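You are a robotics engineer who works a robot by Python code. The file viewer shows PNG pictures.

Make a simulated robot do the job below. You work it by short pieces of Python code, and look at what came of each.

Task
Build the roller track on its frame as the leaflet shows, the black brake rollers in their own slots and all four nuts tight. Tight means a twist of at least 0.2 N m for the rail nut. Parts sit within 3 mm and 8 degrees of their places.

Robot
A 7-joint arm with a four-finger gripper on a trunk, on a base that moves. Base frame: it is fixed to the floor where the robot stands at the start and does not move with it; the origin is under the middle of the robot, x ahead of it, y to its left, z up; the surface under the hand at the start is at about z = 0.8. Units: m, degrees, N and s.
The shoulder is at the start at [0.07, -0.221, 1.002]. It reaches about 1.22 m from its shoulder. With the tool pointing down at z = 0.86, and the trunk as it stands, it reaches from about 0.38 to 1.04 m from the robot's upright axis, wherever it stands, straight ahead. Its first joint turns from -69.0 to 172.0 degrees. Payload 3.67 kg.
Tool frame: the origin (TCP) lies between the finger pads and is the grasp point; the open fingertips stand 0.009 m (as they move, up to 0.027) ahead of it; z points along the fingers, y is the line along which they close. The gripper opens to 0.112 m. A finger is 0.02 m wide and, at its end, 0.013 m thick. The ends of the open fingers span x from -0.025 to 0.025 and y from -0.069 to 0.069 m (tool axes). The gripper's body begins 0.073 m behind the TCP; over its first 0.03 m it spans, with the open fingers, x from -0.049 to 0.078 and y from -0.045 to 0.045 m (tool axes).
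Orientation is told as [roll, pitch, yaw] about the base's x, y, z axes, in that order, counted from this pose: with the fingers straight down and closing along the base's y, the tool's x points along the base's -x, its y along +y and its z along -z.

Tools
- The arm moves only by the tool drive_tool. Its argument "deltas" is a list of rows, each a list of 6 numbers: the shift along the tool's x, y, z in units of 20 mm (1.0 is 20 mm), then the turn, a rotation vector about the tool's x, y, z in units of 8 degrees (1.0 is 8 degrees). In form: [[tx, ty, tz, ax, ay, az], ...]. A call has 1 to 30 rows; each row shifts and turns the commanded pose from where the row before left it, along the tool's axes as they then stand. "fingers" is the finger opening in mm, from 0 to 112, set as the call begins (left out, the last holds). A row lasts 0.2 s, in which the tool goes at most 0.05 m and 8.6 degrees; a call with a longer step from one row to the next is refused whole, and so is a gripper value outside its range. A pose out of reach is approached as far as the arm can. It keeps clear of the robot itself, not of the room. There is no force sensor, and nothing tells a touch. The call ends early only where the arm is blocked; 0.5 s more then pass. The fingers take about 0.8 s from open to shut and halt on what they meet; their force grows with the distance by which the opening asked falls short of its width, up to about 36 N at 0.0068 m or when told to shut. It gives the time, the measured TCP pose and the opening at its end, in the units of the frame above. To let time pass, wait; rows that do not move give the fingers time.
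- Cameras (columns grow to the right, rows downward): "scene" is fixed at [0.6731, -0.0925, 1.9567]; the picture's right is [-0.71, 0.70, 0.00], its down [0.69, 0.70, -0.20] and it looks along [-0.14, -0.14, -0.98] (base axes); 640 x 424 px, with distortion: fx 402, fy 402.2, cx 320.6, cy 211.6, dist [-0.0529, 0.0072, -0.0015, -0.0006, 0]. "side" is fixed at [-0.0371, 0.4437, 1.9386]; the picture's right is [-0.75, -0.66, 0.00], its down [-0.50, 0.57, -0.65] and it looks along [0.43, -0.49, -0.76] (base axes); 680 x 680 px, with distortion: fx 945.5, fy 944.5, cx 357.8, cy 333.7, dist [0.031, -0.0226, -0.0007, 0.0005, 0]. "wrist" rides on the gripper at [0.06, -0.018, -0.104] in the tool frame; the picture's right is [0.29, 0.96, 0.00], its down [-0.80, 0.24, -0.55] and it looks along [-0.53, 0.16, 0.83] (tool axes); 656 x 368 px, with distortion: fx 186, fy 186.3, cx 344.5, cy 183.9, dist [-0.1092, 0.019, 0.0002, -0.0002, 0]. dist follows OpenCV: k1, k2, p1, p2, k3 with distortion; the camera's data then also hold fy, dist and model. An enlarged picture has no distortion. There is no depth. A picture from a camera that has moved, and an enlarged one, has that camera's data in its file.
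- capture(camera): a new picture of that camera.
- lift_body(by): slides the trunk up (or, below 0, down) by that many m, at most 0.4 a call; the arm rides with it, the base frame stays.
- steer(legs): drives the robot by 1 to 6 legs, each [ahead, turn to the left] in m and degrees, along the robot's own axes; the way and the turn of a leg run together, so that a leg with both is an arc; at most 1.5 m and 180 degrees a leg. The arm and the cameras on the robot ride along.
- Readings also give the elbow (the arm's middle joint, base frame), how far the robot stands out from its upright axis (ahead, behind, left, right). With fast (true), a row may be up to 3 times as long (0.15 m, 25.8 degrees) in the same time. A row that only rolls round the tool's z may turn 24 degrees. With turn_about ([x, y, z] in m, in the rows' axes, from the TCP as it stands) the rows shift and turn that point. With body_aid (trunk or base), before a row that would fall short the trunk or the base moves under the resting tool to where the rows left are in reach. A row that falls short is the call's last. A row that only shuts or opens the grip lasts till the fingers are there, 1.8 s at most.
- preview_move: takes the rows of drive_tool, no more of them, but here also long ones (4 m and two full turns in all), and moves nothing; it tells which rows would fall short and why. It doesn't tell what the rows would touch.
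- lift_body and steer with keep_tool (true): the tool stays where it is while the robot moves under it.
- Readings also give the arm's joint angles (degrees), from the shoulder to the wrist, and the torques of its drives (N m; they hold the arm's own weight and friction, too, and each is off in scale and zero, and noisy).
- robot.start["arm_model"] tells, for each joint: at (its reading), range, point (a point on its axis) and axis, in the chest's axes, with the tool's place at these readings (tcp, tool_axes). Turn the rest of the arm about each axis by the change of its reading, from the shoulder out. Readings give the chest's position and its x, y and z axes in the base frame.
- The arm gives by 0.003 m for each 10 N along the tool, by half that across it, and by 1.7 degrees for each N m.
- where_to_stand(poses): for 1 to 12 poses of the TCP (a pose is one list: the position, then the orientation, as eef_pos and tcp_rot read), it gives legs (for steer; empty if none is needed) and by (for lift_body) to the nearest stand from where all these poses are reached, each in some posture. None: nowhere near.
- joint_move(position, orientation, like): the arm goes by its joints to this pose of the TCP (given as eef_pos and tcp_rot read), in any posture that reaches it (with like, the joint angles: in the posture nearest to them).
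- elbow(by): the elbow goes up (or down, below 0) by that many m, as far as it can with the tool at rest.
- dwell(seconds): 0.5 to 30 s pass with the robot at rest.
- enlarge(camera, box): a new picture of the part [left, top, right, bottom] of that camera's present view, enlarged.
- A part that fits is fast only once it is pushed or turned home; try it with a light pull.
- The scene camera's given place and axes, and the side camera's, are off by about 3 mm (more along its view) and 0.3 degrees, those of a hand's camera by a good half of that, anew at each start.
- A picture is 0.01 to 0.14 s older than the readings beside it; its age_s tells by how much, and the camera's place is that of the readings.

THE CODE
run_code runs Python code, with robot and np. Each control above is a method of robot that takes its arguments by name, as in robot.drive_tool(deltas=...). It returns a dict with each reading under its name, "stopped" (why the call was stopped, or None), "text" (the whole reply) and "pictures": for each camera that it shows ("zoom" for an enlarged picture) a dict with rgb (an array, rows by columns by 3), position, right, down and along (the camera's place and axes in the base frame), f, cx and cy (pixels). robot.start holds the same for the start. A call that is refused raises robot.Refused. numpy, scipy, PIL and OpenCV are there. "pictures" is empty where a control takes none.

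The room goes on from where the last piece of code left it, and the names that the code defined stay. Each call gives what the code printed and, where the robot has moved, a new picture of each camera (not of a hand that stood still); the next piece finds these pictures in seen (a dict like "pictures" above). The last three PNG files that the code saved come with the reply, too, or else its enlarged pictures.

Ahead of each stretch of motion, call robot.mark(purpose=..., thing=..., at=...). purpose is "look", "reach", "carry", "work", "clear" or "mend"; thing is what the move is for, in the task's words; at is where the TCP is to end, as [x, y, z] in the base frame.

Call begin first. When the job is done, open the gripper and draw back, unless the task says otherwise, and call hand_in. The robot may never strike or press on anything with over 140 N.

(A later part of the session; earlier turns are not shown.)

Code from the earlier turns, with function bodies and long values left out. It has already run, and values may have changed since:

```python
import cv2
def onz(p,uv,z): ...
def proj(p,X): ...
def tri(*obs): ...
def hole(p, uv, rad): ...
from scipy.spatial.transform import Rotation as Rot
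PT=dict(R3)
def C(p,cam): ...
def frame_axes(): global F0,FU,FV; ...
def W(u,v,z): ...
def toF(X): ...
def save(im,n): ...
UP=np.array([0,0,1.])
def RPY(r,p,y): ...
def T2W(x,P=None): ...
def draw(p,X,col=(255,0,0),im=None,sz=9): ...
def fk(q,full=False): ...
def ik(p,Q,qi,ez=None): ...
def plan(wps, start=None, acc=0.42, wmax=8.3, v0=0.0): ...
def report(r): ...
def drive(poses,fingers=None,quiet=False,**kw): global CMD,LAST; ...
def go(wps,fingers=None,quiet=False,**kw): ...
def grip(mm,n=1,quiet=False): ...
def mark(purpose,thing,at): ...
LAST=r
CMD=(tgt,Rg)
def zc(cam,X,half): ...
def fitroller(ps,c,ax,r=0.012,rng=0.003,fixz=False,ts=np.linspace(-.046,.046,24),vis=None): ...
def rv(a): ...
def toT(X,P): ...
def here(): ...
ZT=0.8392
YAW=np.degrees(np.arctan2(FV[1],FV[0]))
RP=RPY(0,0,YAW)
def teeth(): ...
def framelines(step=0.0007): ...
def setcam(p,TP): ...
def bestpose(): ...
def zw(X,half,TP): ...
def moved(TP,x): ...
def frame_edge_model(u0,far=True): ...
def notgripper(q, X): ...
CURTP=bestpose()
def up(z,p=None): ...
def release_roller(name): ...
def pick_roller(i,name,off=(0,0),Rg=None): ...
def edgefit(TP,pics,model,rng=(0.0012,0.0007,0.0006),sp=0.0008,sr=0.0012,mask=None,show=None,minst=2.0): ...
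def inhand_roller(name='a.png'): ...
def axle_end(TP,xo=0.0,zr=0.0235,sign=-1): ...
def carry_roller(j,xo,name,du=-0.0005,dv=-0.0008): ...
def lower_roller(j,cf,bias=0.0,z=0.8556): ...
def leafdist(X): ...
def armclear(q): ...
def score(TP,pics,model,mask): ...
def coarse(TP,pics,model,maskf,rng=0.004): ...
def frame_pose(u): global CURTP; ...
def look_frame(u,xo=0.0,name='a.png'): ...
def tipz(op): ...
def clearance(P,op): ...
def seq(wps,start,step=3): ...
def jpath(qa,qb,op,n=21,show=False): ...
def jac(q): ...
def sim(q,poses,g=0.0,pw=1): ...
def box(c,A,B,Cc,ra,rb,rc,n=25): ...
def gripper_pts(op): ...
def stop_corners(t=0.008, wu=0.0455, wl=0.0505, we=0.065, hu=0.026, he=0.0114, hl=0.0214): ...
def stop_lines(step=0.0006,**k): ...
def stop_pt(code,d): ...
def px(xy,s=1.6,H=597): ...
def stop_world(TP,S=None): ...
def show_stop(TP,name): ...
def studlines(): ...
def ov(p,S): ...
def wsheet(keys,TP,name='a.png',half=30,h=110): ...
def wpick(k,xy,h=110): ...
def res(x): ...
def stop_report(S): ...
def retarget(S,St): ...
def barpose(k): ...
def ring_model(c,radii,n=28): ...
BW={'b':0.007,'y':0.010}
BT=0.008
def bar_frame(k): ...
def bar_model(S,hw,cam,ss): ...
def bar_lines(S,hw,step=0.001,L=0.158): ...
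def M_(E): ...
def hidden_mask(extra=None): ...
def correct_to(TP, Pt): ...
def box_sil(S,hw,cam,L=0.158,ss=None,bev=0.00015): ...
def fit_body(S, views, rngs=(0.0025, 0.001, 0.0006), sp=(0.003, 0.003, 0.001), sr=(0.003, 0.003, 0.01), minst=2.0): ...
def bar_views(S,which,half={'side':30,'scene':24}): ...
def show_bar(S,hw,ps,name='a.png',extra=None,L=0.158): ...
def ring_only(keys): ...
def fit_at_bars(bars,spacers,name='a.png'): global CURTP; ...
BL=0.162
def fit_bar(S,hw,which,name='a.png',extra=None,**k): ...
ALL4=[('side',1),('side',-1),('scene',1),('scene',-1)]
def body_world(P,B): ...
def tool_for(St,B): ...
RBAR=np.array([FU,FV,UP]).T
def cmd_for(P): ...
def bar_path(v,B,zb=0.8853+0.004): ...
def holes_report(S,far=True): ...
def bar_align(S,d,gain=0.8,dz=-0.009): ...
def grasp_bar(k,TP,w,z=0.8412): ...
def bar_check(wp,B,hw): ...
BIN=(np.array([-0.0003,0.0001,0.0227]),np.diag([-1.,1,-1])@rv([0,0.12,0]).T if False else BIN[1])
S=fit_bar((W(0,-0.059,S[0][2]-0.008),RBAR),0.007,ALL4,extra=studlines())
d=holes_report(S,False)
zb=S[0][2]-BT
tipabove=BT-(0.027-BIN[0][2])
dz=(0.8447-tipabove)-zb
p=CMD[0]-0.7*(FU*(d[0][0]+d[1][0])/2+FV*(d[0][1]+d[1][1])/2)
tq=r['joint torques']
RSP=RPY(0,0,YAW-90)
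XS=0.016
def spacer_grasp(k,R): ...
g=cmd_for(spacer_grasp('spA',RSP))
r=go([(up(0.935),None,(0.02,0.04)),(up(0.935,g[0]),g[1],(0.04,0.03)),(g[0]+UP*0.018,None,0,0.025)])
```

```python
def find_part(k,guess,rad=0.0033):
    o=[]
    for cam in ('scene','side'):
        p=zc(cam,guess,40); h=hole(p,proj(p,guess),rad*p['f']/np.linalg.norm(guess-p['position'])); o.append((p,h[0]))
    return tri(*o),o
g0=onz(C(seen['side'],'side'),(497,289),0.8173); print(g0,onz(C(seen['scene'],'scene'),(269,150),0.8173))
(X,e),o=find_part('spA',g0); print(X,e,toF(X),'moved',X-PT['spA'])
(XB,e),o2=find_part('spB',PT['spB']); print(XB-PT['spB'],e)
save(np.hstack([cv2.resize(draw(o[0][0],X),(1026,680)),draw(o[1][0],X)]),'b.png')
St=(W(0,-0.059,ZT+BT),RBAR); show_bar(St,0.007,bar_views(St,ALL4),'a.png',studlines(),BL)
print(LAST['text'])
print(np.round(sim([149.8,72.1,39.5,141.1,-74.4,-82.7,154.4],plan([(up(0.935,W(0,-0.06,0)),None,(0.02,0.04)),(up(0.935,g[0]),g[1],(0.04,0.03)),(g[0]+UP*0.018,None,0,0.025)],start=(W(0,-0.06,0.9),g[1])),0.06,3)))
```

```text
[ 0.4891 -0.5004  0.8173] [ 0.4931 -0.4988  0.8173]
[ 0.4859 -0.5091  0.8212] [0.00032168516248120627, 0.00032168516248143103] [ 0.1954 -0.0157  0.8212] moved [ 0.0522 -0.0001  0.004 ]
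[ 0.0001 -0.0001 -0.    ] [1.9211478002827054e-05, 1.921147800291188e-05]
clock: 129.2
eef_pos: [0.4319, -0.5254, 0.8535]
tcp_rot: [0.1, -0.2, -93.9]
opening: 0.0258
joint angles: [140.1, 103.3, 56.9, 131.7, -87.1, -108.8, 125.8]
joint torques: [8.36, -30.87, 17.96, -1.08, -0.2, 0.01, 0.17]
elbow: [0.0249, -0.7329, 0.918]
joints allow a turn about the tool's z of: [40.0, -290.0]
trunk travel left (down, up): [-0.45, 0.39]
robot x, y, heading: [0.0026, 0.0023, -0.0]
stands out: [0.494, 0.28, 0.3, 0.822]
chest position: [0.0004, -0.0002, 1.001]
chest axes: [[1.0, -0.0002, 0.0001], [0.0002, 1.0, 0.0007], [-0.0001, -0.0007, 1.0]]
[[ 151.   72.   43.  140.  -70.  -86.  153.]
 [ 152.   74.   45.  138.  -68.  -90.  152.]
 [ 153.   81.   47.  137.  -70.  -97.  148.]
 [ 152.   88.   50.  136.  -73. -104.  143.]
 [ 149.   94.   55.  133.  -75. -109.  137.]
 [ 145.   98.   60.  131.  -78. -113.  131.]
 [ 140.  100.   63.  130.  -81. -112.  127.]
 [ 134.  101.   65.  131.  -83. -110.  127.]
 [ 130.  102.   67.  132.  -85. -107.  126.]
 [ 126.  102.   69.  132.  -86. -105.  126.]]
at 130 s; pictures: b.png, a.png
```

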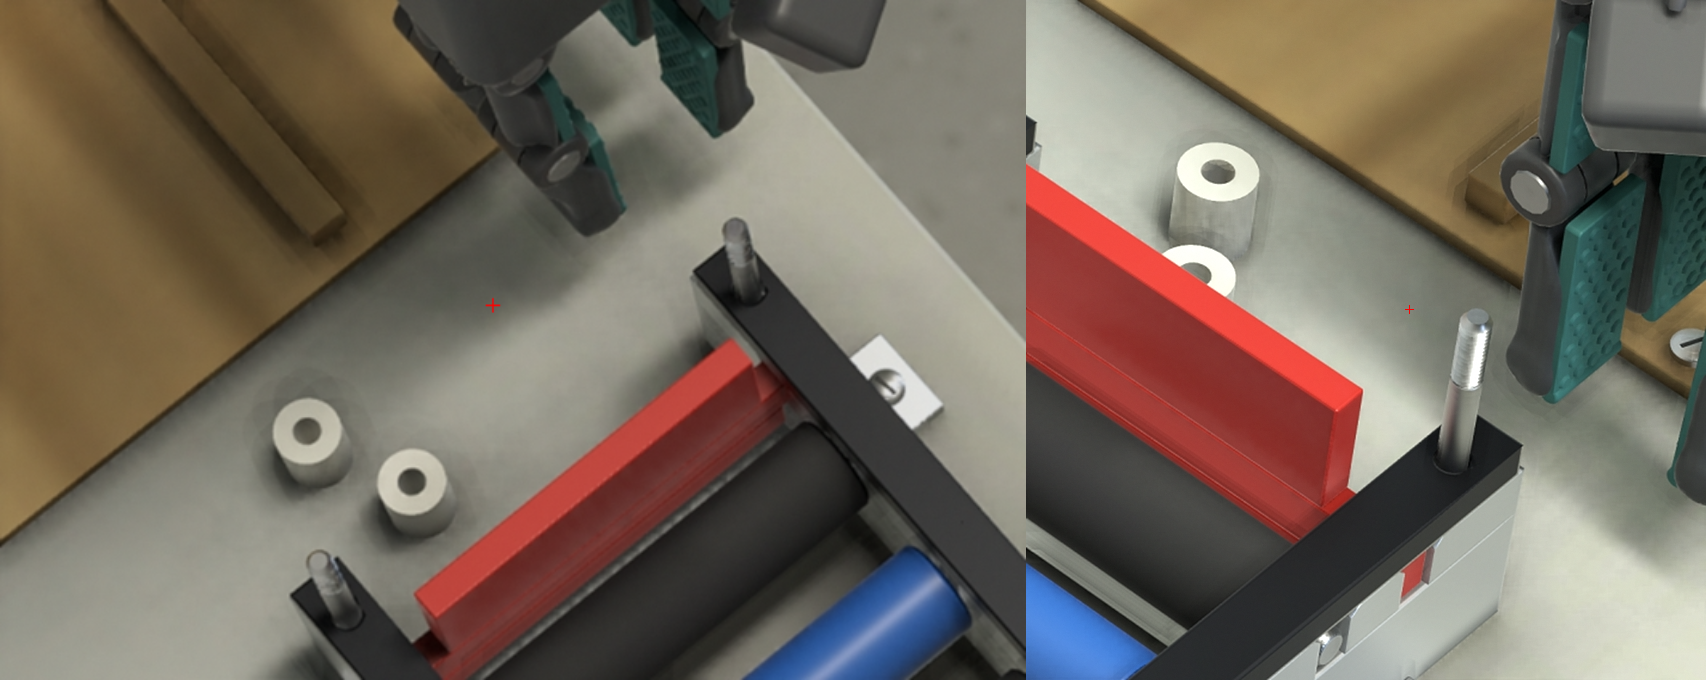

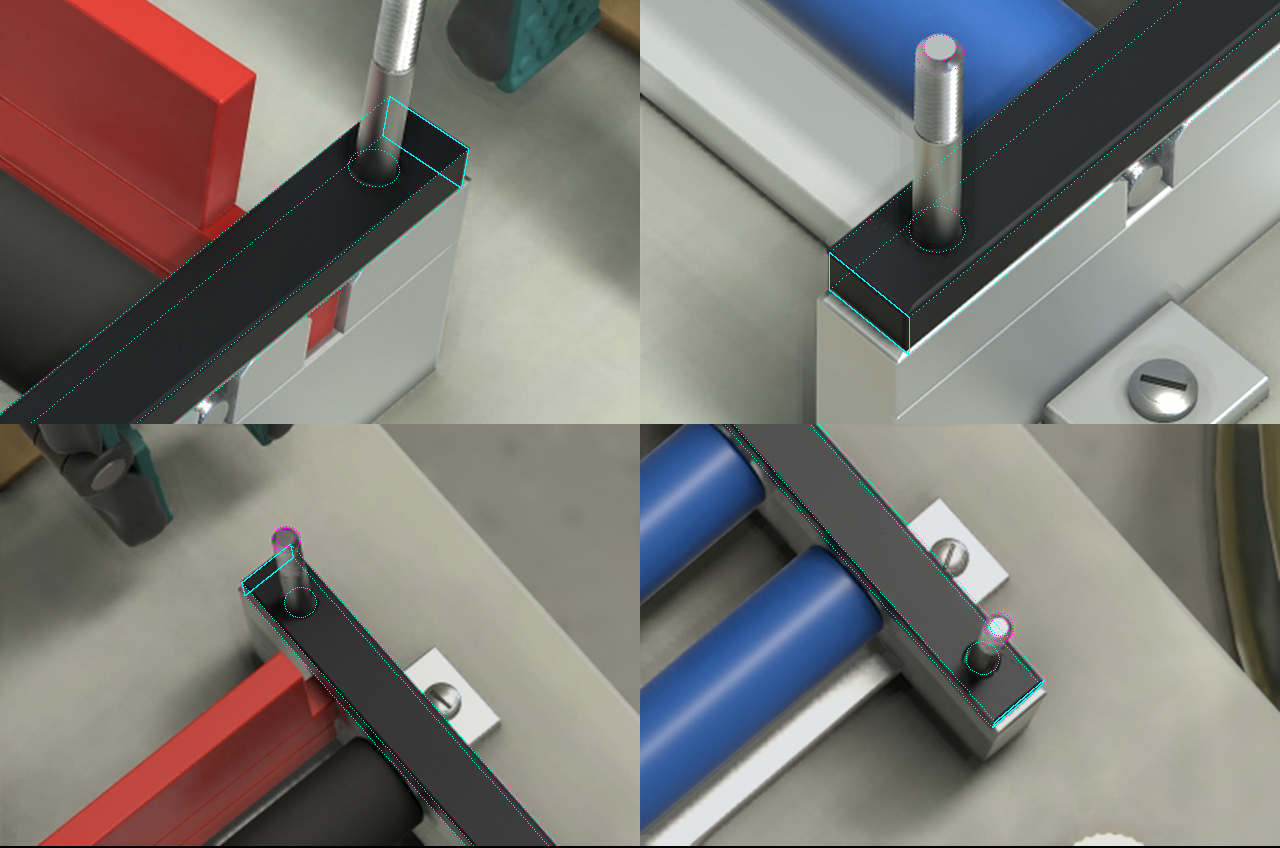

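```python
for c_ in ('scene','side','wrist'): seen[c_]=robot.capture(camera=c_)['pictures'][c_]
p=zc('scene',W(0.19,0.03,0.817),25); save(p['rgb'],'a.png')
g0=W(0.178,0.026,0.8173); h=hole(p,proj(p,g0),0.0033*p['f']/1.2); print(h,proj(p,g0)); 
o0=o[0][0]; XA=onz(o0,(np.array([412,481])+.5)/(1026/640)-.5,0.8173); print(XA,toF(XA))
h=hole(p,proj(p,XA),0.0033*p['f']/1.2); XA=onz(p,h[0],0.8173); print(XA,toF(XA),toF(PT['spB']))
def tour(q,stops):
    P=fk(q)
    for name,t in stops:
        ps=plan([(up(0.94,P[0]),None,0.03),(up(0.94,t[0]),t[1],0.03),(t[0],None)],start=P); q=sim(q,ps,0.06,3)[-1]; P=t
        print('  ',name,np.round(q),np.round(fk(q,True)[2][3],2))
RD=RPY(0,-20,YAW)
stops=[('spB',spacer_grasp('spB',RSP)),('FR',(W(.166,.059,.9),RSP)),('NR',(W(.166,-.059,.9),RSP)),('spC',spacer_grasp('spC',RSP)),('FL',(W(-.15,.075,.9),RPY(0,0,-45))),('spD',(W(-.35,.339,.84),RD)),('NL',(W(-.15,-.05,.9),RD)),('y2',(W(.3625,.09,.84),RP)),('bar',(W(0,.059,.92),RSP)),('y1',(W(.415,.09,.84),RP)),('bar',(W(0,-.059,.92),RSP))]
for ez in (1.1,1.2,1.28):
    q,e=ik(CMD[0],CMD[1],np.array([165,70,20,131,-75,-80,130.]),ez); print(ez,np.round(q),e); tour(q,stops)
```

```text
(array([369.9221, 249.7131]), np.float64(13.85427231466257)) [361.3158 242.8853]
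[ 0.5285 -0.4915  0.8173] [0.175  0.0257 0.8173]
[ 0.5283 -0.4919  0.8173] [0.1754 0.0255 0.8173] [0.2009 0.0362 0.8173]
1.1 [ 49. 106. 134. 132. -79. -86. 123.] 8.118364995535777e-06
   spB [ 77.  90. 109. 120. -87. -96. 124.] [ 0.1  -0.74  1.01]
   FR [  99.   84.   95.  119.  -82. -102.  130.] [ 0.16 -0.73  1.02]
   NR [ 109.   95.   89.  133.  -79. -104.  133.] [ 0.06 -0.74  1.  ]
   spC [112.  69.  71. 118. -82. -88. 142.] [ 0.28 -0.69  1.07]
   FL [124.  49.  65. 123. -71. -80. 112.] [ 0.38 -0.59  1.19]
   spD [116.  18.  57.  88. -83. -60.  70.] [ 0.53 -0.35  1.21]
   NL [141.  50.  54. 148. -88. -69.  94.] [ 0.31 -0.6   1.27]
   y2 [122.  90.  65. 101. -89. -97.  15.] [ 0.11 -0.74  1.01]
   bar [126.  67.  66. 125. -74. -91. 148.] [ 0.26 -0.69  1.13]
   y1 [119.  91.  68.  96. -90. -97.   9.] [ 0.1  -0.74  1.  ]
   bar [124.  76.  75. 139. -71. -96. 156.] [ 0.21 -0.72  1.08]
1.2 [ 29. 115. 147. 132. -74. -74. 120.] 0.013358492039542877
   spB [ -2. 117. 170. 120. -71. -67. 118.] [ 0.11 -0.69  1.23]
   FR [ -9. 139. 171. 119. -49. -55. 109.] [ 0.16 -0.57  1.38]
   NR [  6. 142. 158. 133. -51. -51. 109.] [ 0.06 -0.55  1.41]
   spC [-26. 156. 179. 118. -35. -39. 110.] [ 0.31 -0.43  1.41]
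   FL [-23. 165. 196. 123. -29. -42.  78.] [ 0.3  -0.34  1.46]
   spD [-45. 186. 200.  88. -32. -32.  46.] [ 0.46 -0.15  1.34]
   NL [ -6. 175. 193. 148. -55. -14.  68.] [ 0.16 -0.26  1.51]
   y2 [-13. 130. 161. 101. -50. -55.  -1.] [ 0.18 -0.62  1.31]
   bar [-15. 166. 176. 125. -19. -41. 100.] [ 0.23 -0.35  1.48]
   y1 [-12. 128. 159.  96. -49. -58.  -6.] [ 0.17 -0.64  1.3 ]
   bar [ -4. 165. 173. 139. -24. -38. 106.] [ 0.14 -0.36  1.5 ]
1.28 [ 27. 117. 147. 132. -73. -72. 119.] 0.3319624873980889
   spB [ -3. 120. 169. 120. -69. -64. 117.] [ 0.12 -0.67  1.26]
   FR [ -9. 140. 171. 119. -49. -54. 109.] [ 0.17 -0.56  1.38]
   NR [  6. 143. 158. 133. -51. -51. 108.] [ 0.06 -0.55  1.41]
   spC [-26. 156. 179. 118. -35. -39. 110.] [ 0.31 -0.43  1.41]
   FL [-23. 165. 196. 123. -29. -42.  78.] [ 0.3  -0.34  1.46]
   spD [-45. 186. 200.  88. -32. -32.  46.] [ 0.46 -0.15  1.34]
   NL [ -6. 175. 193. 148. -55. -14.  68.] [ 0.16 -0.26  1.51]
   y2 [-13. 130. 161. 101. -50. -55.  -1.] [ 0.18 -0.62  1.31]
   bar [-15. 166. 176. 125. -19. -41. 100.] [ 0.23 -0.35  1.48]
   y1 [-12. 128. 159.  96. -49. -58.  -6.] [ 0.17 -0.64  1.3 ]
   bar [ -4. 165. 173. 139. -24. -38. 106.] [ 0.14 -0.36  1.5 ]
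at 130 s; pictures: a.png
```

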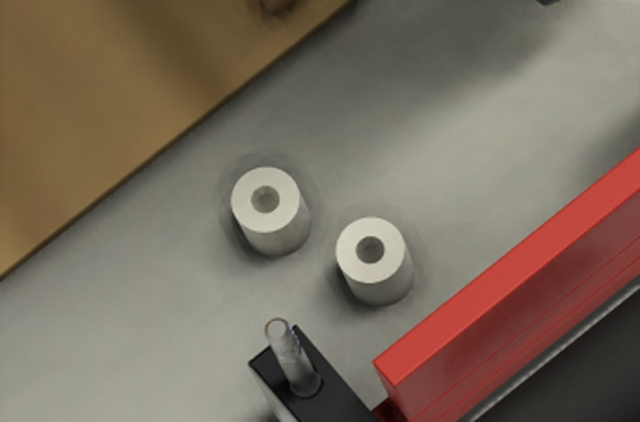

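```python
PT['spA']=XA
def manifold(P,q,step=-4,n=60):
    q=sim(q,[P],0,1)[-1]; out=[]
    for i in range(n):
        p,Q,J=jac(q); v=np.linalg.svd(J)[2][-1]
        e0=fk(q,True)[2][3][2]
        if i==0: v*=np.sign(fk(q+v,True)[2][3][2]-e0)
        else: v*=np.sign(v@vp)
        vp=v; q=sim(q+v*8,[P],0,1)[-1]; out.append((q,fk(q,True)[2][3]))
    return out
qn=np.array(LAST['joint angles'])
for name,P in (('spB pre',(spacer_grasp('spB',RSP)[0]+UP*0.03,RSP)),('FR',(W(.166,.059,.92),RSP))):
    ps=plan([(up(0.90),None,0.02),(up(0.90,P[0]),P[1],0.02),(P[0],None)]); q=sim(qn,ps,0.03,3)[-1]; print(name,np.round(q),fk(q,True)[2][3])
    for q_,e_ in manifold(P,q,n=24)[::2]: print('    ',np.round(q_),np.round(e_,2))
```

```text
spB pre [128.  90.  63. 119. -85. -99. 124.] [ 0.1085 -0.7408  1.011 ]
     [133.  90.  57. 119. -85. -99. 124.] [ 0.11 -0.74  1.01]
     [145.  90.  46. 119. -85. -99. 124.] [ 0.11 -0.74  1.01]
     [156.  89.  34. 119. -85. -98. 124.] [ 0.11 -0.74  1.01]
     [167.  89.  23. 119. -84. -98. 124.] [ 0.11 -0.74  1.02]
     [178.  88.  11. 119. -84. -97. 124.] [ 0.11 -0.74  1.02]
     [185.  84.   1. 119. -82. -93. 123.] [ 0.1  -0.74  1.06]
     [184.  75.  -4. 119. -77. -83. 121.] [ 0.1  -0.72  1.14]
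     [181.  65.  -8. 119. -71. -73. 118.] [ 0.1  -0.7   1.21]
     [178.  56. -11. 119. -64. -64. 114.] [ 0.11 -0.66  1.28]
     [175.  47. -15. 119. -57. -56. 109.] [ 0.14 -0.61  1.34]
     [172.  40. -18. 119. -48. -49. 102.] [ 0.16 -0.56  1.39]
     [169.  33. -21. 119. -38. -43.  94.] [ 0.19 -0.51  1.42]
FR [130.  82.  63. 118. -79. -99. 130.] [ 0.1584 -0.732   1.0561]
     [136.  82.  58. 118. -79. -99. 129.] [ 0.16 -0.73  1.06]
     [146.  81.  46. 118. -78. -96. 129.] [ 0.15 -0.73  1.08]
     [156.  78.  34. 118. -76. -93. 128.] [ 0.15 -0.73  1.1 ]
     [165.  75.  23. 118. -74. -89. 127.] [ 0.14 -0.72  1.14]
     [171.  68.  12. 118. -70. -82. 125.] [ 0.14 -0.7   1.19]
     [174.  60.   4. 118. -64. -74. 121.] [ 0.13 -0.67  1.26]
     [174.  51.  -2. 118. -58. -66. 116.] [ 0.14 -0.63  1.32]
     [173.  43.  -7. 118. -50. -58. 110.] [ 0.15 -0.58  1.37]
     [171.  35. -12. 118. -41. -52. 103.] [ 0.17 -0.52  1.42]
     [169.  28. -16. 118. -32. -47.  94.] [ 0.19 -0.47  1.44]
     [167.  21. -19. 118. -22. -44.  85.] [ 0.21 -0.42  1.46]
     [165.  15. -23. 118. -11. -42.  76.] [ 0.23 -0.37  1.47]
at 130 s; pictures: none, as the robot has not moved
```

```python
def tour2(q,stops):
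    P=fk(q)
    for name,t in stops:
        ps=plan([(up(0.94,P[0]),None,0.03),(up(0.94,t[0]),t[1],0.03),(t[0],None)],start=P); qs=sim(q,ps,0.03,3); q=qs[-1]; P=t
        print('  ',name,np.round(q),np.round(fk(q,True)[2][3],2),'max q1 %.0f min q6 %.0f leaf %.3f'%(qs[:,0].max(),qs[:,5].min(),min(armclear(a) for a in qs)))
for dz in (0.15,0.25):
    q=qn.copy()
    for h in np.linspace(0,dz,12):
        CH=np.array([0,0,1.002+h]); q=sim(q,[CMD],0.03,3)[-1]
    print('trunk',dz,np.round(q),fk(q,True)[2][3])
    for q_,e_ in manifold(CMD,q,n=24)[::4]: print('       ',np.round(q_),np.round(e_,2))
    tour2(q,stops)
CH=np.array([0,0,1.002])
```

```text
trunk 0.15 [113. 103.  59. 132. -99. -88. 124.] [-0.0017 -0.7349  1.1013]
        [107. 102.  65. 132. -98. -86. 124.] [-0.   -0.74  1.11]
        [ 84. 101.  85. 132. -97. -81. 125.] [ 0.01 -0.74  1.16]
        [ 60. 101. 106. 132. -95. -76. 126.] [ 0.02 -0.74  1.2 ]
        [ 36. 104. 126. 132. -93. -70. 126.] [ 0.03 -0.73  1.24]
        [ 13. 111. 143. 132. -89. -59. 126.] [ 0.06 -0.71  1.32]
        [ -6. 125. 151. 132. -81. -42. 124.] [ 0.13 -0.66  1.43]
   spB [106.  89.  62. 119. -96. -80. 124.] [ 0.11 -0.74  1.15] max q1 115 min q6 -95 leaf 0.162
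   FR [109.  84.  66. 121. -91. -85. 130.] [ 0.15 -0.74  1.17] max q1 112 min q6 -90 leaf 0.166
   NR [110.  98.  67. 135. -94. -90. 131.] [ 0.04 -0.74  1.13] max q1 113 min q6 -93 leaf 0.171
   spC [103.  67.  63. 117. -92. -74. 143.] [ 0.3  -0.69  1.19] max q1 111 min q6 -93 leaf 0.086
   FL [110.  49.  63. 124. -86. -73. 116.] [ 0.42 -0.59  1.26] max q1 112 min q6 -82 leaf 0.091
   spD [103.  18.  58.  87. -96. -57.  77.] [ 0.56 -0.35  1.25] max q1 113 min q6 -74 leaf 0.053
   NL [ 123.   47.   47.  149. -115.  -67.  108.] [ 0.4  -0.58  1.33] max q1 127 min q6 -67 leaf 0.069
   y2 [124.  89.  46. 101. -92. -80.  15.] [ 0.11 -0.74  1.15] max q1 138 min q6 -91 leaf 0.209
   bar [119.  67.  55. 127. -86. -77. 150.] [ 0.28 -0.69  1.24] max q1 127 min q6 -91 leaf 0.175
   y1 [115.  90.  55.  95. -91. -80.   9.] [ 0.1  -0.74  1.14] max q1 124 min q6 -92 leaf 0.178
   bar [113.  77.  63. 142. -90. -84. 157.] [ 0.21 -0.72  1.19] max q1 119 min q6 -93 leaf 0.227
trunk 0.25 [ 110.  100.   49.  128. -107.  -75.  126.] [ 0.0201 -0.7381  1.2085]
        [ 104.   99.   54.  128. -106.  -74.  126.] [ 0.02 -0.74  1.22]
        [  80.   97.   75.  128. -105.  -70.  127.] [ 0.04 -0.74  1.25]
        [  57.   97.   96.  128. -104.  -67.  128.] [ 0.05 -0.74  1.27]
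        [  34.   98.  118.  128. -103.  -64.  129.] [ 0.06 -0.74  1.3 ]
        [  10.  101.  138.  128. -101.  -58.  130.] [ 0.08 -0.74  1.33]
        [-13. 111. 154. 128. -98. -47. 133.] [ 0.14 -0.71  1.41]
   spB [ 104.   85.   52.  116. -100.  -68.  126.] [ 0.14 -0.74  1.25] max q1 112 min q6 -84 leaf 0.162
   FR [107.  82.  56. 119. -97. -73. 131.] [ 0.17 -0.73  1.26] max q1 110 min q6 -79 leaf 0.166
   NR [ 107.   96.   56.  132. -103.  -78.  132.] [ 0.06 -0.74  1.23] max q1 110 min q6 -82 leaf 0.171
   spC [ 99.  64.  56. 114. -98. -64. 145.] [ 0.33 -0.67  1.27] max q1 108 min q6 -82 leaf 0.086
   FL [104.  46.  56. 122. -94. -65. 119.] [ 0.44 -0.58  1.33] max q1 108 min q6 -72 leaf 0.091
   spD [  98.   15.   54.   84. -100.  -52.   80.] [ 0.58 -0.33  1.3 ] max q1 108 min q6 -66 leaf 0.053
   NL [ 111.   43.   42.  146. -132.  -66.  115.] [ 0.45 -0.56  1.37] max q1 117 min q6 -66 leaf 0.069
   y2 [122.  84.  33.  98. -90. -65.  16.] [ 0.15 -0.74  1.26] max q1 136 min q6 -79 leaf 0.209
   bar [115.  63.  46. 125. -93. -66. 152.] [ 0.31 -0.67  1.34] max q1 128 min q6 -79 leaf 0.175
   y1 [114.  86.  43.  92. -89. -67.   9.] [ 0.13 -0.74  1.25] max q1 123 min q6 -80 leaf 0.178
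   bar [ 109.   75.   52.  140. -102.  -74.  160.] [ 0.23 -0.71  1.28] max q1 120 min q6 -82 leaf 0.227
at 130 s; pictures: none, as the robot has not moved
```

```python
RN=RPY(0,0,YAW)
stops=[('spB',spacer_grasp('spB',RSP)),('FR',(W(.166,.059,.87),RSP)),('spA',spacer_grasp('spA',RSP)),('NR',(W(.166,-.059,.87),RSP)),('spC',spacer_grasp('spC',RSP)),('NL',(W(-.15,-.045,.87),RP)),('spD',(W(-.35,.339,.84),RD)),('FL',(W(-.15,.066,.87),RD)),
('y2',(W(.3625,.09,.84),RP)),('bar',(W(0,.059,.89),RSP)),('y1',(W(.415,.09,.84),RP)),('bar',(W(0,-.059,.89),RSP)),('nutB',(up(.833,PT['nutB']),RN)),('FL',(up(.905,PT['stFL']),RN)),('nutC',(up(.833,PT['nutC']),RN)),('NL',(up(.905,PT['stNL']),RN)),('nutD',(up(.833,PT['nutD']),RSP)),('FR',(up(.905,PT['stFR']),RN)),('nutA',(up(.833,PT['nutA']),RN)),('NR',(up(.905,PT['stNR']),RN))]
for dx,dz in ((0,0),(0,0.12),(-0.06,0),(-0.06,0.08),(-0.06,0.14)):
    CH=np.array([dx,0,1.002+dz]); q=qn.copy(); P=fk(q); allq=[]; ends={}
    for name,t in stops:
        ps=plan([(up(0.94,P[0]),None,0.03),(up(0.94,t[0]),t[1],0.03),(t[0],None)],start=P); qs=sim(q,ps,0.03,3); q=qs[-1]; P=t; allq+=list(qs); ends[name]=q
    allq=np.array(allq); print(dx,dz,'min',np.round(allq.min(0)),'max',np.round(allq.max(0)))
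    print('     ',{k:np.round(ends[k]).astype(int).tolist() for k in ('NR','NL','nutA','y1')})
CH=np.array([0,0,1.002])
```

```text
0 0 min [ 114.   12.   40.   59.  -93. -112.   -4.] max [152. 103.  79. 140. -46. -63. 156.]
      {'NR': [145, 94, 55, 134, -79, -107, 46], 'NL': [132, 53, 63, 139, -68, -77, 82], 'nutA': [120, 60, 44, 61, -67, -80, -3], 'y1': [124, 91, 63, 96, -90, -97, 9]}
0 0.12 min [ 106.   11.   30.   61. -110. -107.   -4.] max [148. 103.  70. 142. -54. -57. 157.]
      {'NR': [138, 98, 46, 136, -92, -97, 44], 'NL': [123, 50, 54, 142, -84, -68, 87], 'nutA': [112, 58, 40, 61, -63, -70, -4], 'y1': [118, 91, 56, 96, -91, -84, 9]}
-0.06 0 min [ 112.    8.   33.   43.  -91. -113.  -11.] max [159. 103.  71. 133. -43. -62. 152.]
      {'NR': [154, 86, 40, 127, -79, -99, 44], 'NL': [133, 49, 59, 132, -68, -75, 76], 'nutA': [113, 50, 43, 46, -59, -80, -9], 'y1': [130, 83, 52, 89, -85, -92, 8]}
-0.06 0.08 min [ 108.    8.   28.   46. -101. -108.  -10.] max [156. 102.  65. 135. -47. -58. 153.]
      {'NR': [150, 88, 35, 129, -86, -93, 44], 'NL': [128, 48, 53, 134, -76, -69, 79], 'nutA': [108, 50, 41, 46, -57, -74, -10], 'y1': [126, 83, 47, 89, -86, -83, 8]}
-0.06 0.14 min [ 103.    8.   23.   45. -108. -107.  -11.] max [155. 104.  61. 135. -50. -55. 155.]
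      {'NR': [150, 88, 28, 129, -91, -87, 44], 'NL': [124, 46, 49, 134, -83, -63, 82], 'nutA': [103, 49, 41, 45, -54, -70, -11], 'y1': [124, 81, 41, 88, -84, -76, 8]}
at 130 s; pictures: none, as the robot has not moved
```

```python
mark('mend','arm posture for the spacers',CMD[0]+np.array([-0.06,0,0.08]))
b0=np.array(LAST['robot x, y, heading'])
r=robot.lift_body(by=0.08); LAST=r; CMD=(CMD[0]+UP*0.08,CMD[1]); report(r); print(r['chest position'])
assert not r['stopped'] and abs(r['eef_pos'][2]-CMD[0][2])<0.01
r=robot.steer(legs=[[-0.06,0]]); LAST=r; print(r['text'])
b1=np.array(r['robot x, y, heading']); Rb=rv([0,0,b1[2]-b0[2]])
CMD=(Rb@(CMD[0]-[b0[0],b0[1],0])+[b1[0],b1[1],0],Rb@CMD[1]); report(r)
CH=np.array([b1[0]-0.0026,b1[1]-0.0024,1.082])
```

```text
t 131.1 pos [ 0.431  -0.5267  0.934 ] err mm [ 0.4 -1.9 -0.2] rot err [-0.21 -0.09 -0.04] open 0.0258 stopped None
   q [140.3, 103.4, 56.7, 131.8, -87.2, -108.9, 125.8] tau [8.0, -31.41, 17.69, -1.16, -0.02, 0.01, 0.21]
[0.0002, -0.0008, 1.0806]
clock: 132.3
eef_pos: [0.3703, -0.5243, 0.9333]
tcp_rot: [0.2, -0.2, -93.8]
opening: 0.0258
joint angles: [140.3, 103.4, 56.8, 131.7, -87.1, -108.9, 125.8]
joint torques: [8.02, -31.27, 17.68, -1.19, -0.24, 0.13, 0.08]
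elbow: [-0.0322, -0.733, 0.9984]
trunk travel left (down, up): [-0.529, 0.311]
robot x, y, heading: [-0.0568, -0.0022, -0.1]
stands out: [0.493, 0.28, 0.3, 0.821]
chest position: [-0.0605, 0.0002, 1.0806]
chest axes: [[1.0, 0.0008, 0.0005], [-0.0008, 1.0, 0.0006], [-0.0005, -0.0006, 1.0]]
t 132.3 pos [ 0.3703 -0.5243  0.9333] err mm [ 0.   5.8 -0.9] rot err [-0.21 -0.19  0.16] open 0.0258 stopped None
   q [140.3, 103.4, 56.8, 131.7, -87.1, -108.9, 125.8] tau [8.02, -31.27, 17.68, -1.19, -0.24, 0.13, 0.08]
at 132 s; pictures: scene, wrist, side
```

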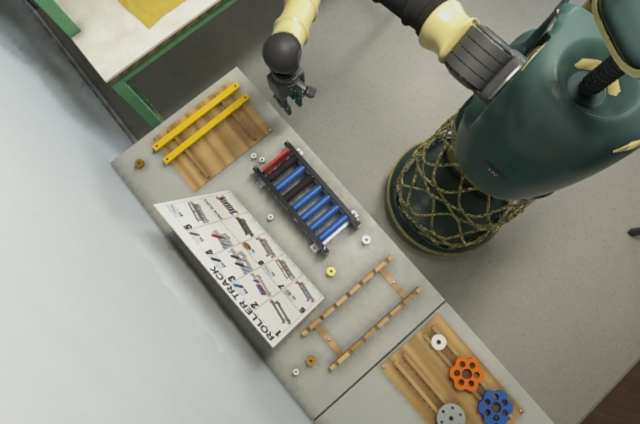

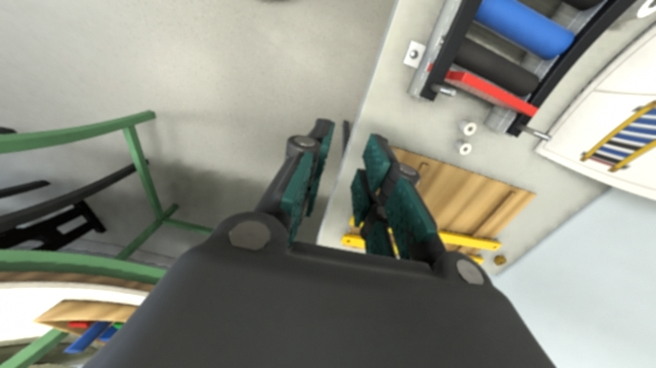

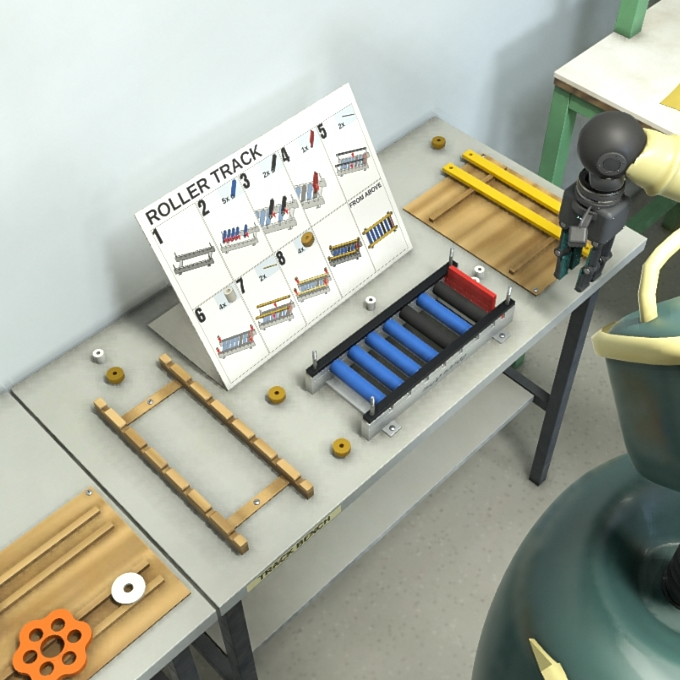

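```python
CMD=(np.array([0.3700,-0.5246,0.9338]),rv([0,0,0.055])@CMD[1]); CH=np.array([-0.0605,0,1.081])
ARM=dict(p=FV*0.0012,r=np.array([-0.05,-0.05,0.05]))
def soft(wps,fingers=None,quiet=False,**k): return go(wps,fingers,quiet,acc=0.28,**k)
g=cmd_for(spacer_grasp('spB',RSP)); mark('reach','spacer',g[0])
r=soft([(up(0.925,g[0]),g[1],(0.05,0.03),0.035),(g[0]+UP*0.04,None,0,0.018),(g[0]+UP*0.020,None,0,0.010)]); print(r['elbow'],r['chest position'])
```

```text
t 135.0 pos [ 0.5355 -0.5352  0.8565] err mm [ 0.4 -1.3  0.2] rot err [-0.26 -0.14 -0.09] open 0.0261 stopped None
   q [131.3, 82.1, 44.9, 113.4, -87.0, -84.1, 122.8] tau [21.57, -26.58, 21.05, -1.97, -0.22, 0.01, 0.17]
[0.0995, -0.7325, 1.1225] [-0.0591, -0.0003, 1.0806]
at 135 s; pictures: scene, wrist, side
```

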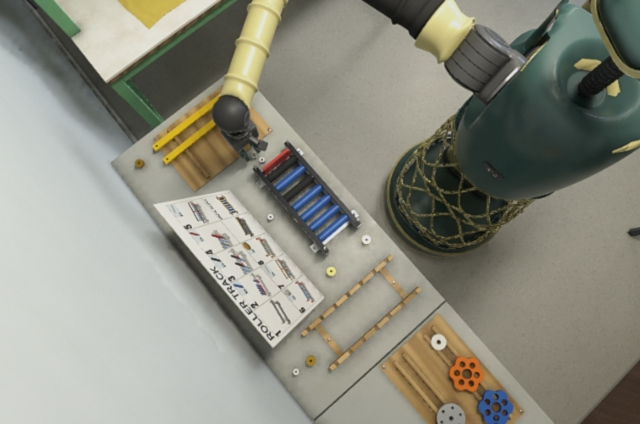

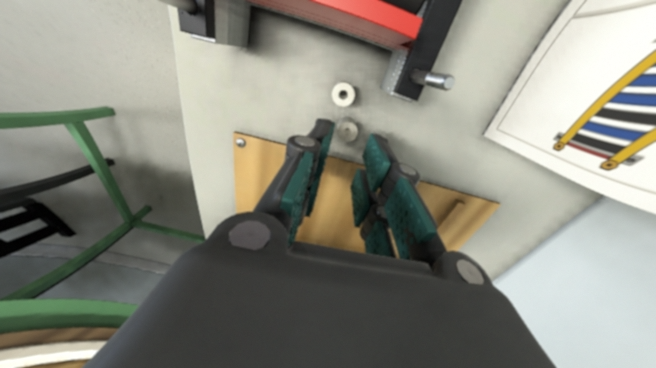

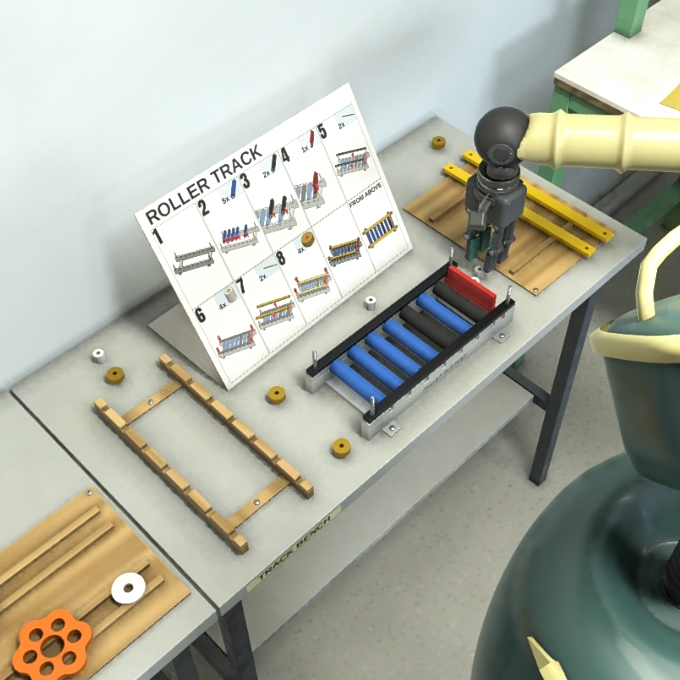

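```python
BARS={}
BARS['bf']=fit_bar((W(0,0.059,ZT+BT),RBAR),0.007,[('side',-1),('scene',1),('scene',-1)],'c.png',rngs=(0.001,0.0006),sp=(.0005,.0005,.0001),sr=(.0003,.0003,.002))
BARS['bn']=fit_bar((W(0,-0.059,ZT+BT),RBAR),0.007,ALL4,'c.png',rngs=(0.001,0.0006),sp=(.0005,.0005,.0001),sr=(.0003,.0003,.002))
def cyl_sil(c,r,z0,z1,cam,step=0.001):
    d=(cam-c)[:2]; D=np.linalg.norm(d); E=[]
    if D<r*1.5: return E
    e=np.r_[d/D,0]; f=np.cross(UP,e)
    for s_ in (1,-1):
        n=e*r/D+s_*f*np.sqrt(1-(r/D)**2)
        E+=[(up(z,c)+r*n,n,UP) for z in np.arange(z0,z1,step)]
    return E
def gmask(op,held=None):
    # image polygons of the fingers, the body and a held thing, in the plain wrist picture
    q=setcam(seen['wrist'],(np.zeros(3),np.eye(3))); t=tipz(op); polys=[]
    for sy in (1,-1):
        for xa,xb in ((.004,.026),(-.026,-.004)):
            polys.append([[x,sy*y,z] for x in (xa,xb) for y in (op/2-.001,op/2+.015) for z in (t+.001,t-.047)])
            polys.append([[x,sy*y,z] for x in (xa-.002,xb+.002) for y,z in ((op/2-.001,t-.036),(op/2+.023,t-.036),(op/2+.023,t-.058),(.010,-.075),(.034,-.075))])
    if held is not None: polys.append(held)
    H=[cv2.convexHull(proj(q,np.array(p_)).astype(np.float32)) for p_ in polys]
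    H.append(np.array([(200,225),(250,205),(290,235),(440,250),(490,255),(560,368),(80,368)],np.float32))
    def f(_,X):
        w=setcam(seen['wrist'],CURTP); d=X-w['position']; z=d@w['along']; ok=(z>0.02)&(np.linalg.norm(d,axis=1)<z*2.6)
        uv=np.atleast_2d(proj(w,X))
        return np.array([o and all(cv2.pointPolygonTest(h,(float(a),float(b)),True)<-1 for h in H) for o,(a,b) in zip(ok,uv)])
    return f
STUDLOW={k:ZT+BT for k in ('stFR','stNR','stFL','stNL')}; ONTABLE=['spA','spB','spC','spD']; NUTS=['nutA','nutB','nutC','nutD']
def landmarks(cam,skip=()):
    E=[]
    for k,z in STUDLOW.items():
        if k in skip: continue
        E+=cyl_sil(PT[k],0.003,z+0.002,0.8675,cam)+cyl_sil(PT[k],0.0029,max(z+0.002,0.869),0.8835,cam)+ring_model(PT[k],(0.002,),20)
    for k,S_ in BARS.items():
        hw=BW[k[0]]
        if k[0]=='b' and 'y'+k[1] in BARS: continue
        X,N,T=box_sil(S_,hw,cam,BL,np.arange(-.159,.16,.003)); E+=list(zip(T2W(X,S_),N@S_[1].T,T@S_[1].T))
    E+=ring_only([k for k in ONTABLE if k not in skip])
    for k in NUTS:
        if k not in skip: E+=ring_model(PT[k],(0.0033,))
    return E
def scene_pose(op,views,held=None,skip=(),name='a.png',rng=0.0036,extra=None):
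    global CURTP
    here(); b=bestpose(); CURTP=(b[0]+0.6*ARM['p'],b[1]); cam=setcam(seen['wrist'],CURTP)['position']
    M=M_(landmarks(cam,skip)+(extra(cam) if extra else [])); mk=gmask(op,held); ok=mk(None,M[0]); M=[m[ok] for m in M]; al=lambda q,X: np.ones(len(X),bool)
    pics=[zw(X,h,CURTP) for X,h in views]
    T0=coarse(CURTP,pics,M,al,rng); TP=edgefit(T0,pics,M,rng=(0.0009,0.0006,0.0005),sp=0.0012,sr=0.0012)
    ims=[]
    for p in pics:
        q=setcam(p,TP); im=p['rgb'].copy()
        for a in np.atleast_2d(proj(q,M[0])):
            if 0<=a[0]<656 and 0<=a[1]<im.shape[0]: cv2.circle(im,(int(round(a[0])),int(round(a[1]))),1,(255,0,255),-1)
        ims.append(cv2.resize(im,(656,370)))
    if len(ims)%2: ims.append(ims[0]*0)
    save(np.vstack([np.hstack(ims[i:i+2]) for i in range(0,len(ims),2)]),name)
    ARM['p']=0.5*ARM['p']+0.5*(TP[0]-CMD[0]); ARM['r']=0.6*ARM['r']+0.4*np.degrees(Rot.from_matrix(TP[1]@CMD[1].T).as_rotvec())
    return TP
TP=scene_pose(0.026,[(W(0.19,0.031,0.817),50),(W(0.15,0.059,0.865),60),(W(0.15,-0.059,0.85),60)])
print('spacer in tool',toT(PT['spB'],TP)*1e3)
```

```text
body fit n 161 med 0.101 shift [-0.32  0.13  0.02] turn [-0. -0. -0.] sd [0.08 0.04 0.08] [0.02 0.02 0.02]
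body fit n 214 med 0.125 shift [-0.01  0.26  0.07] turn [ 0.   -0.01 -0.08] sd [0.08 0.04 0.07] [0.02 0.02 0.01]
cam-pose minus cmd mm [ 1.84 -0.41  0.22] rot [-0.18 -0.19 -0.08]  reading minus cam [-1.43 -0.86  0.02]
edgefit n 267 med 0.118 minus cmd: frame mm [ 0.24  3.12 -0.49] rot [-0.22 -0.14 -0.04]
spacer in tool [16.3432 -2.0151 38.4631]
at 135 s; pictures: c.png, a.png
```

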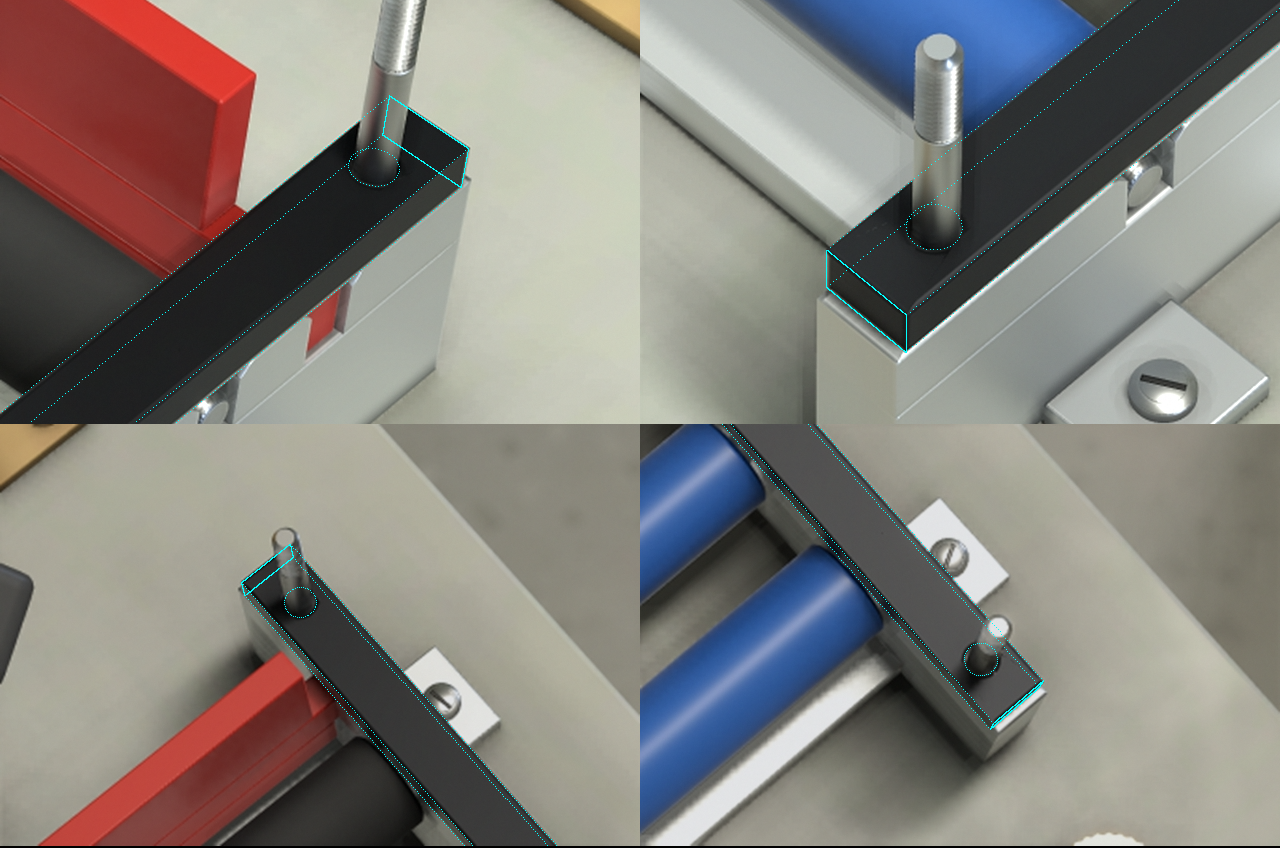

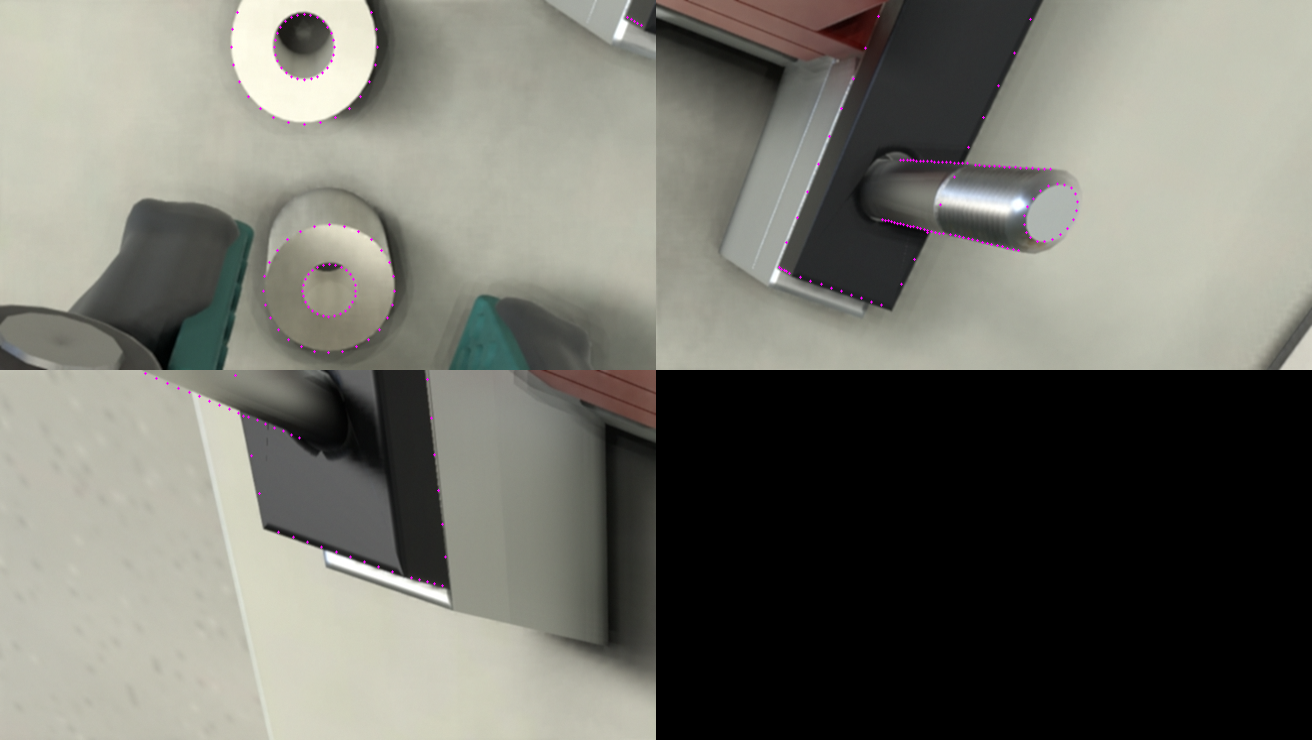

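```python
def grasp_spacer(k,TP,R):
    g=correct_to(TP,spacer_grasp(k,R))
    soft([(g[0]+UP*0.013,g[1],0.003,0.006),(g[0],None,0,0.006)],quiet=True); return grip(9)
r=grasp_spacer('spB',TP,RSP)
```

```text
t 137.3 pos [ 0.5344 -0.5353  0.8373] err mm [ 1.2 -1.7  0.6] rot err [-0.32 -0.23 -0.18] open 0.0159 stopped None
   q [130.2, 82.1, 43.8, 113.5, -87.9, -82.1, 122.9] tau [20.7, -25.69, 20.33, -1.77, -0.07, 0.13, 0.14]
at 137 s; pictures: scene, wrist, side
```

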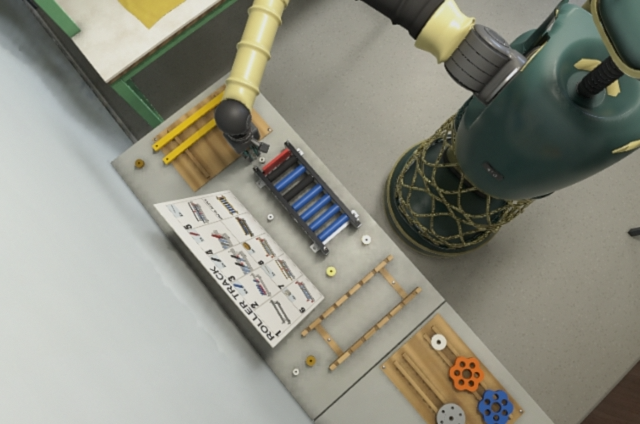

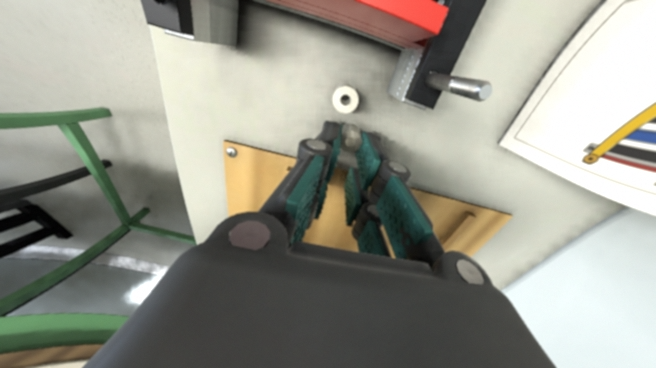

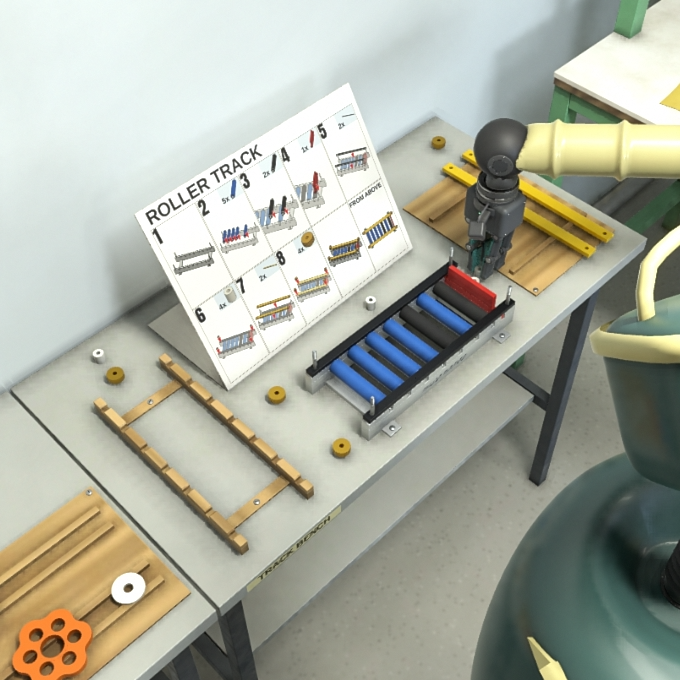

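```python
ONTABLE.remove('spB')
SPIN=(np.array([XS,0,0.0193]),RSP.T)     # spacer's top centre and axes in the tool
def over_stud(k,R,B,h,gap=0.0035): return PT[k]+UP*(gap+h)-R@B[0],R
t=cmd_for(over_stud('stFR',RSP,SPIN,0.016)); mark('carry','spacer',t[0]-UP*0.041)
r=soft([(up(0.848),None,0,0.010),(up(0.938),None,(0.022,0.02),0.035),(up(0.938,t[0]),t[1],(0.015,0.012),0.03),(t[0],None,0,0.008)])
```

```text
t 139.5 pos [ 0.5616 -0.4859  0.9252] err mm [ 1.3 -1.4  0.9] rot err [-0.22 -0.18 -0.12] open 0.0159 stopped None
   q [132.1, 75.8, 49.3, 113.0, -81.2, -86.7, 127.2] tau [24.61, -26.05, 20.6, -3.26, -0.21, 0.05, 0.23]
at 139 s; pictures: scene, wrist, side
```

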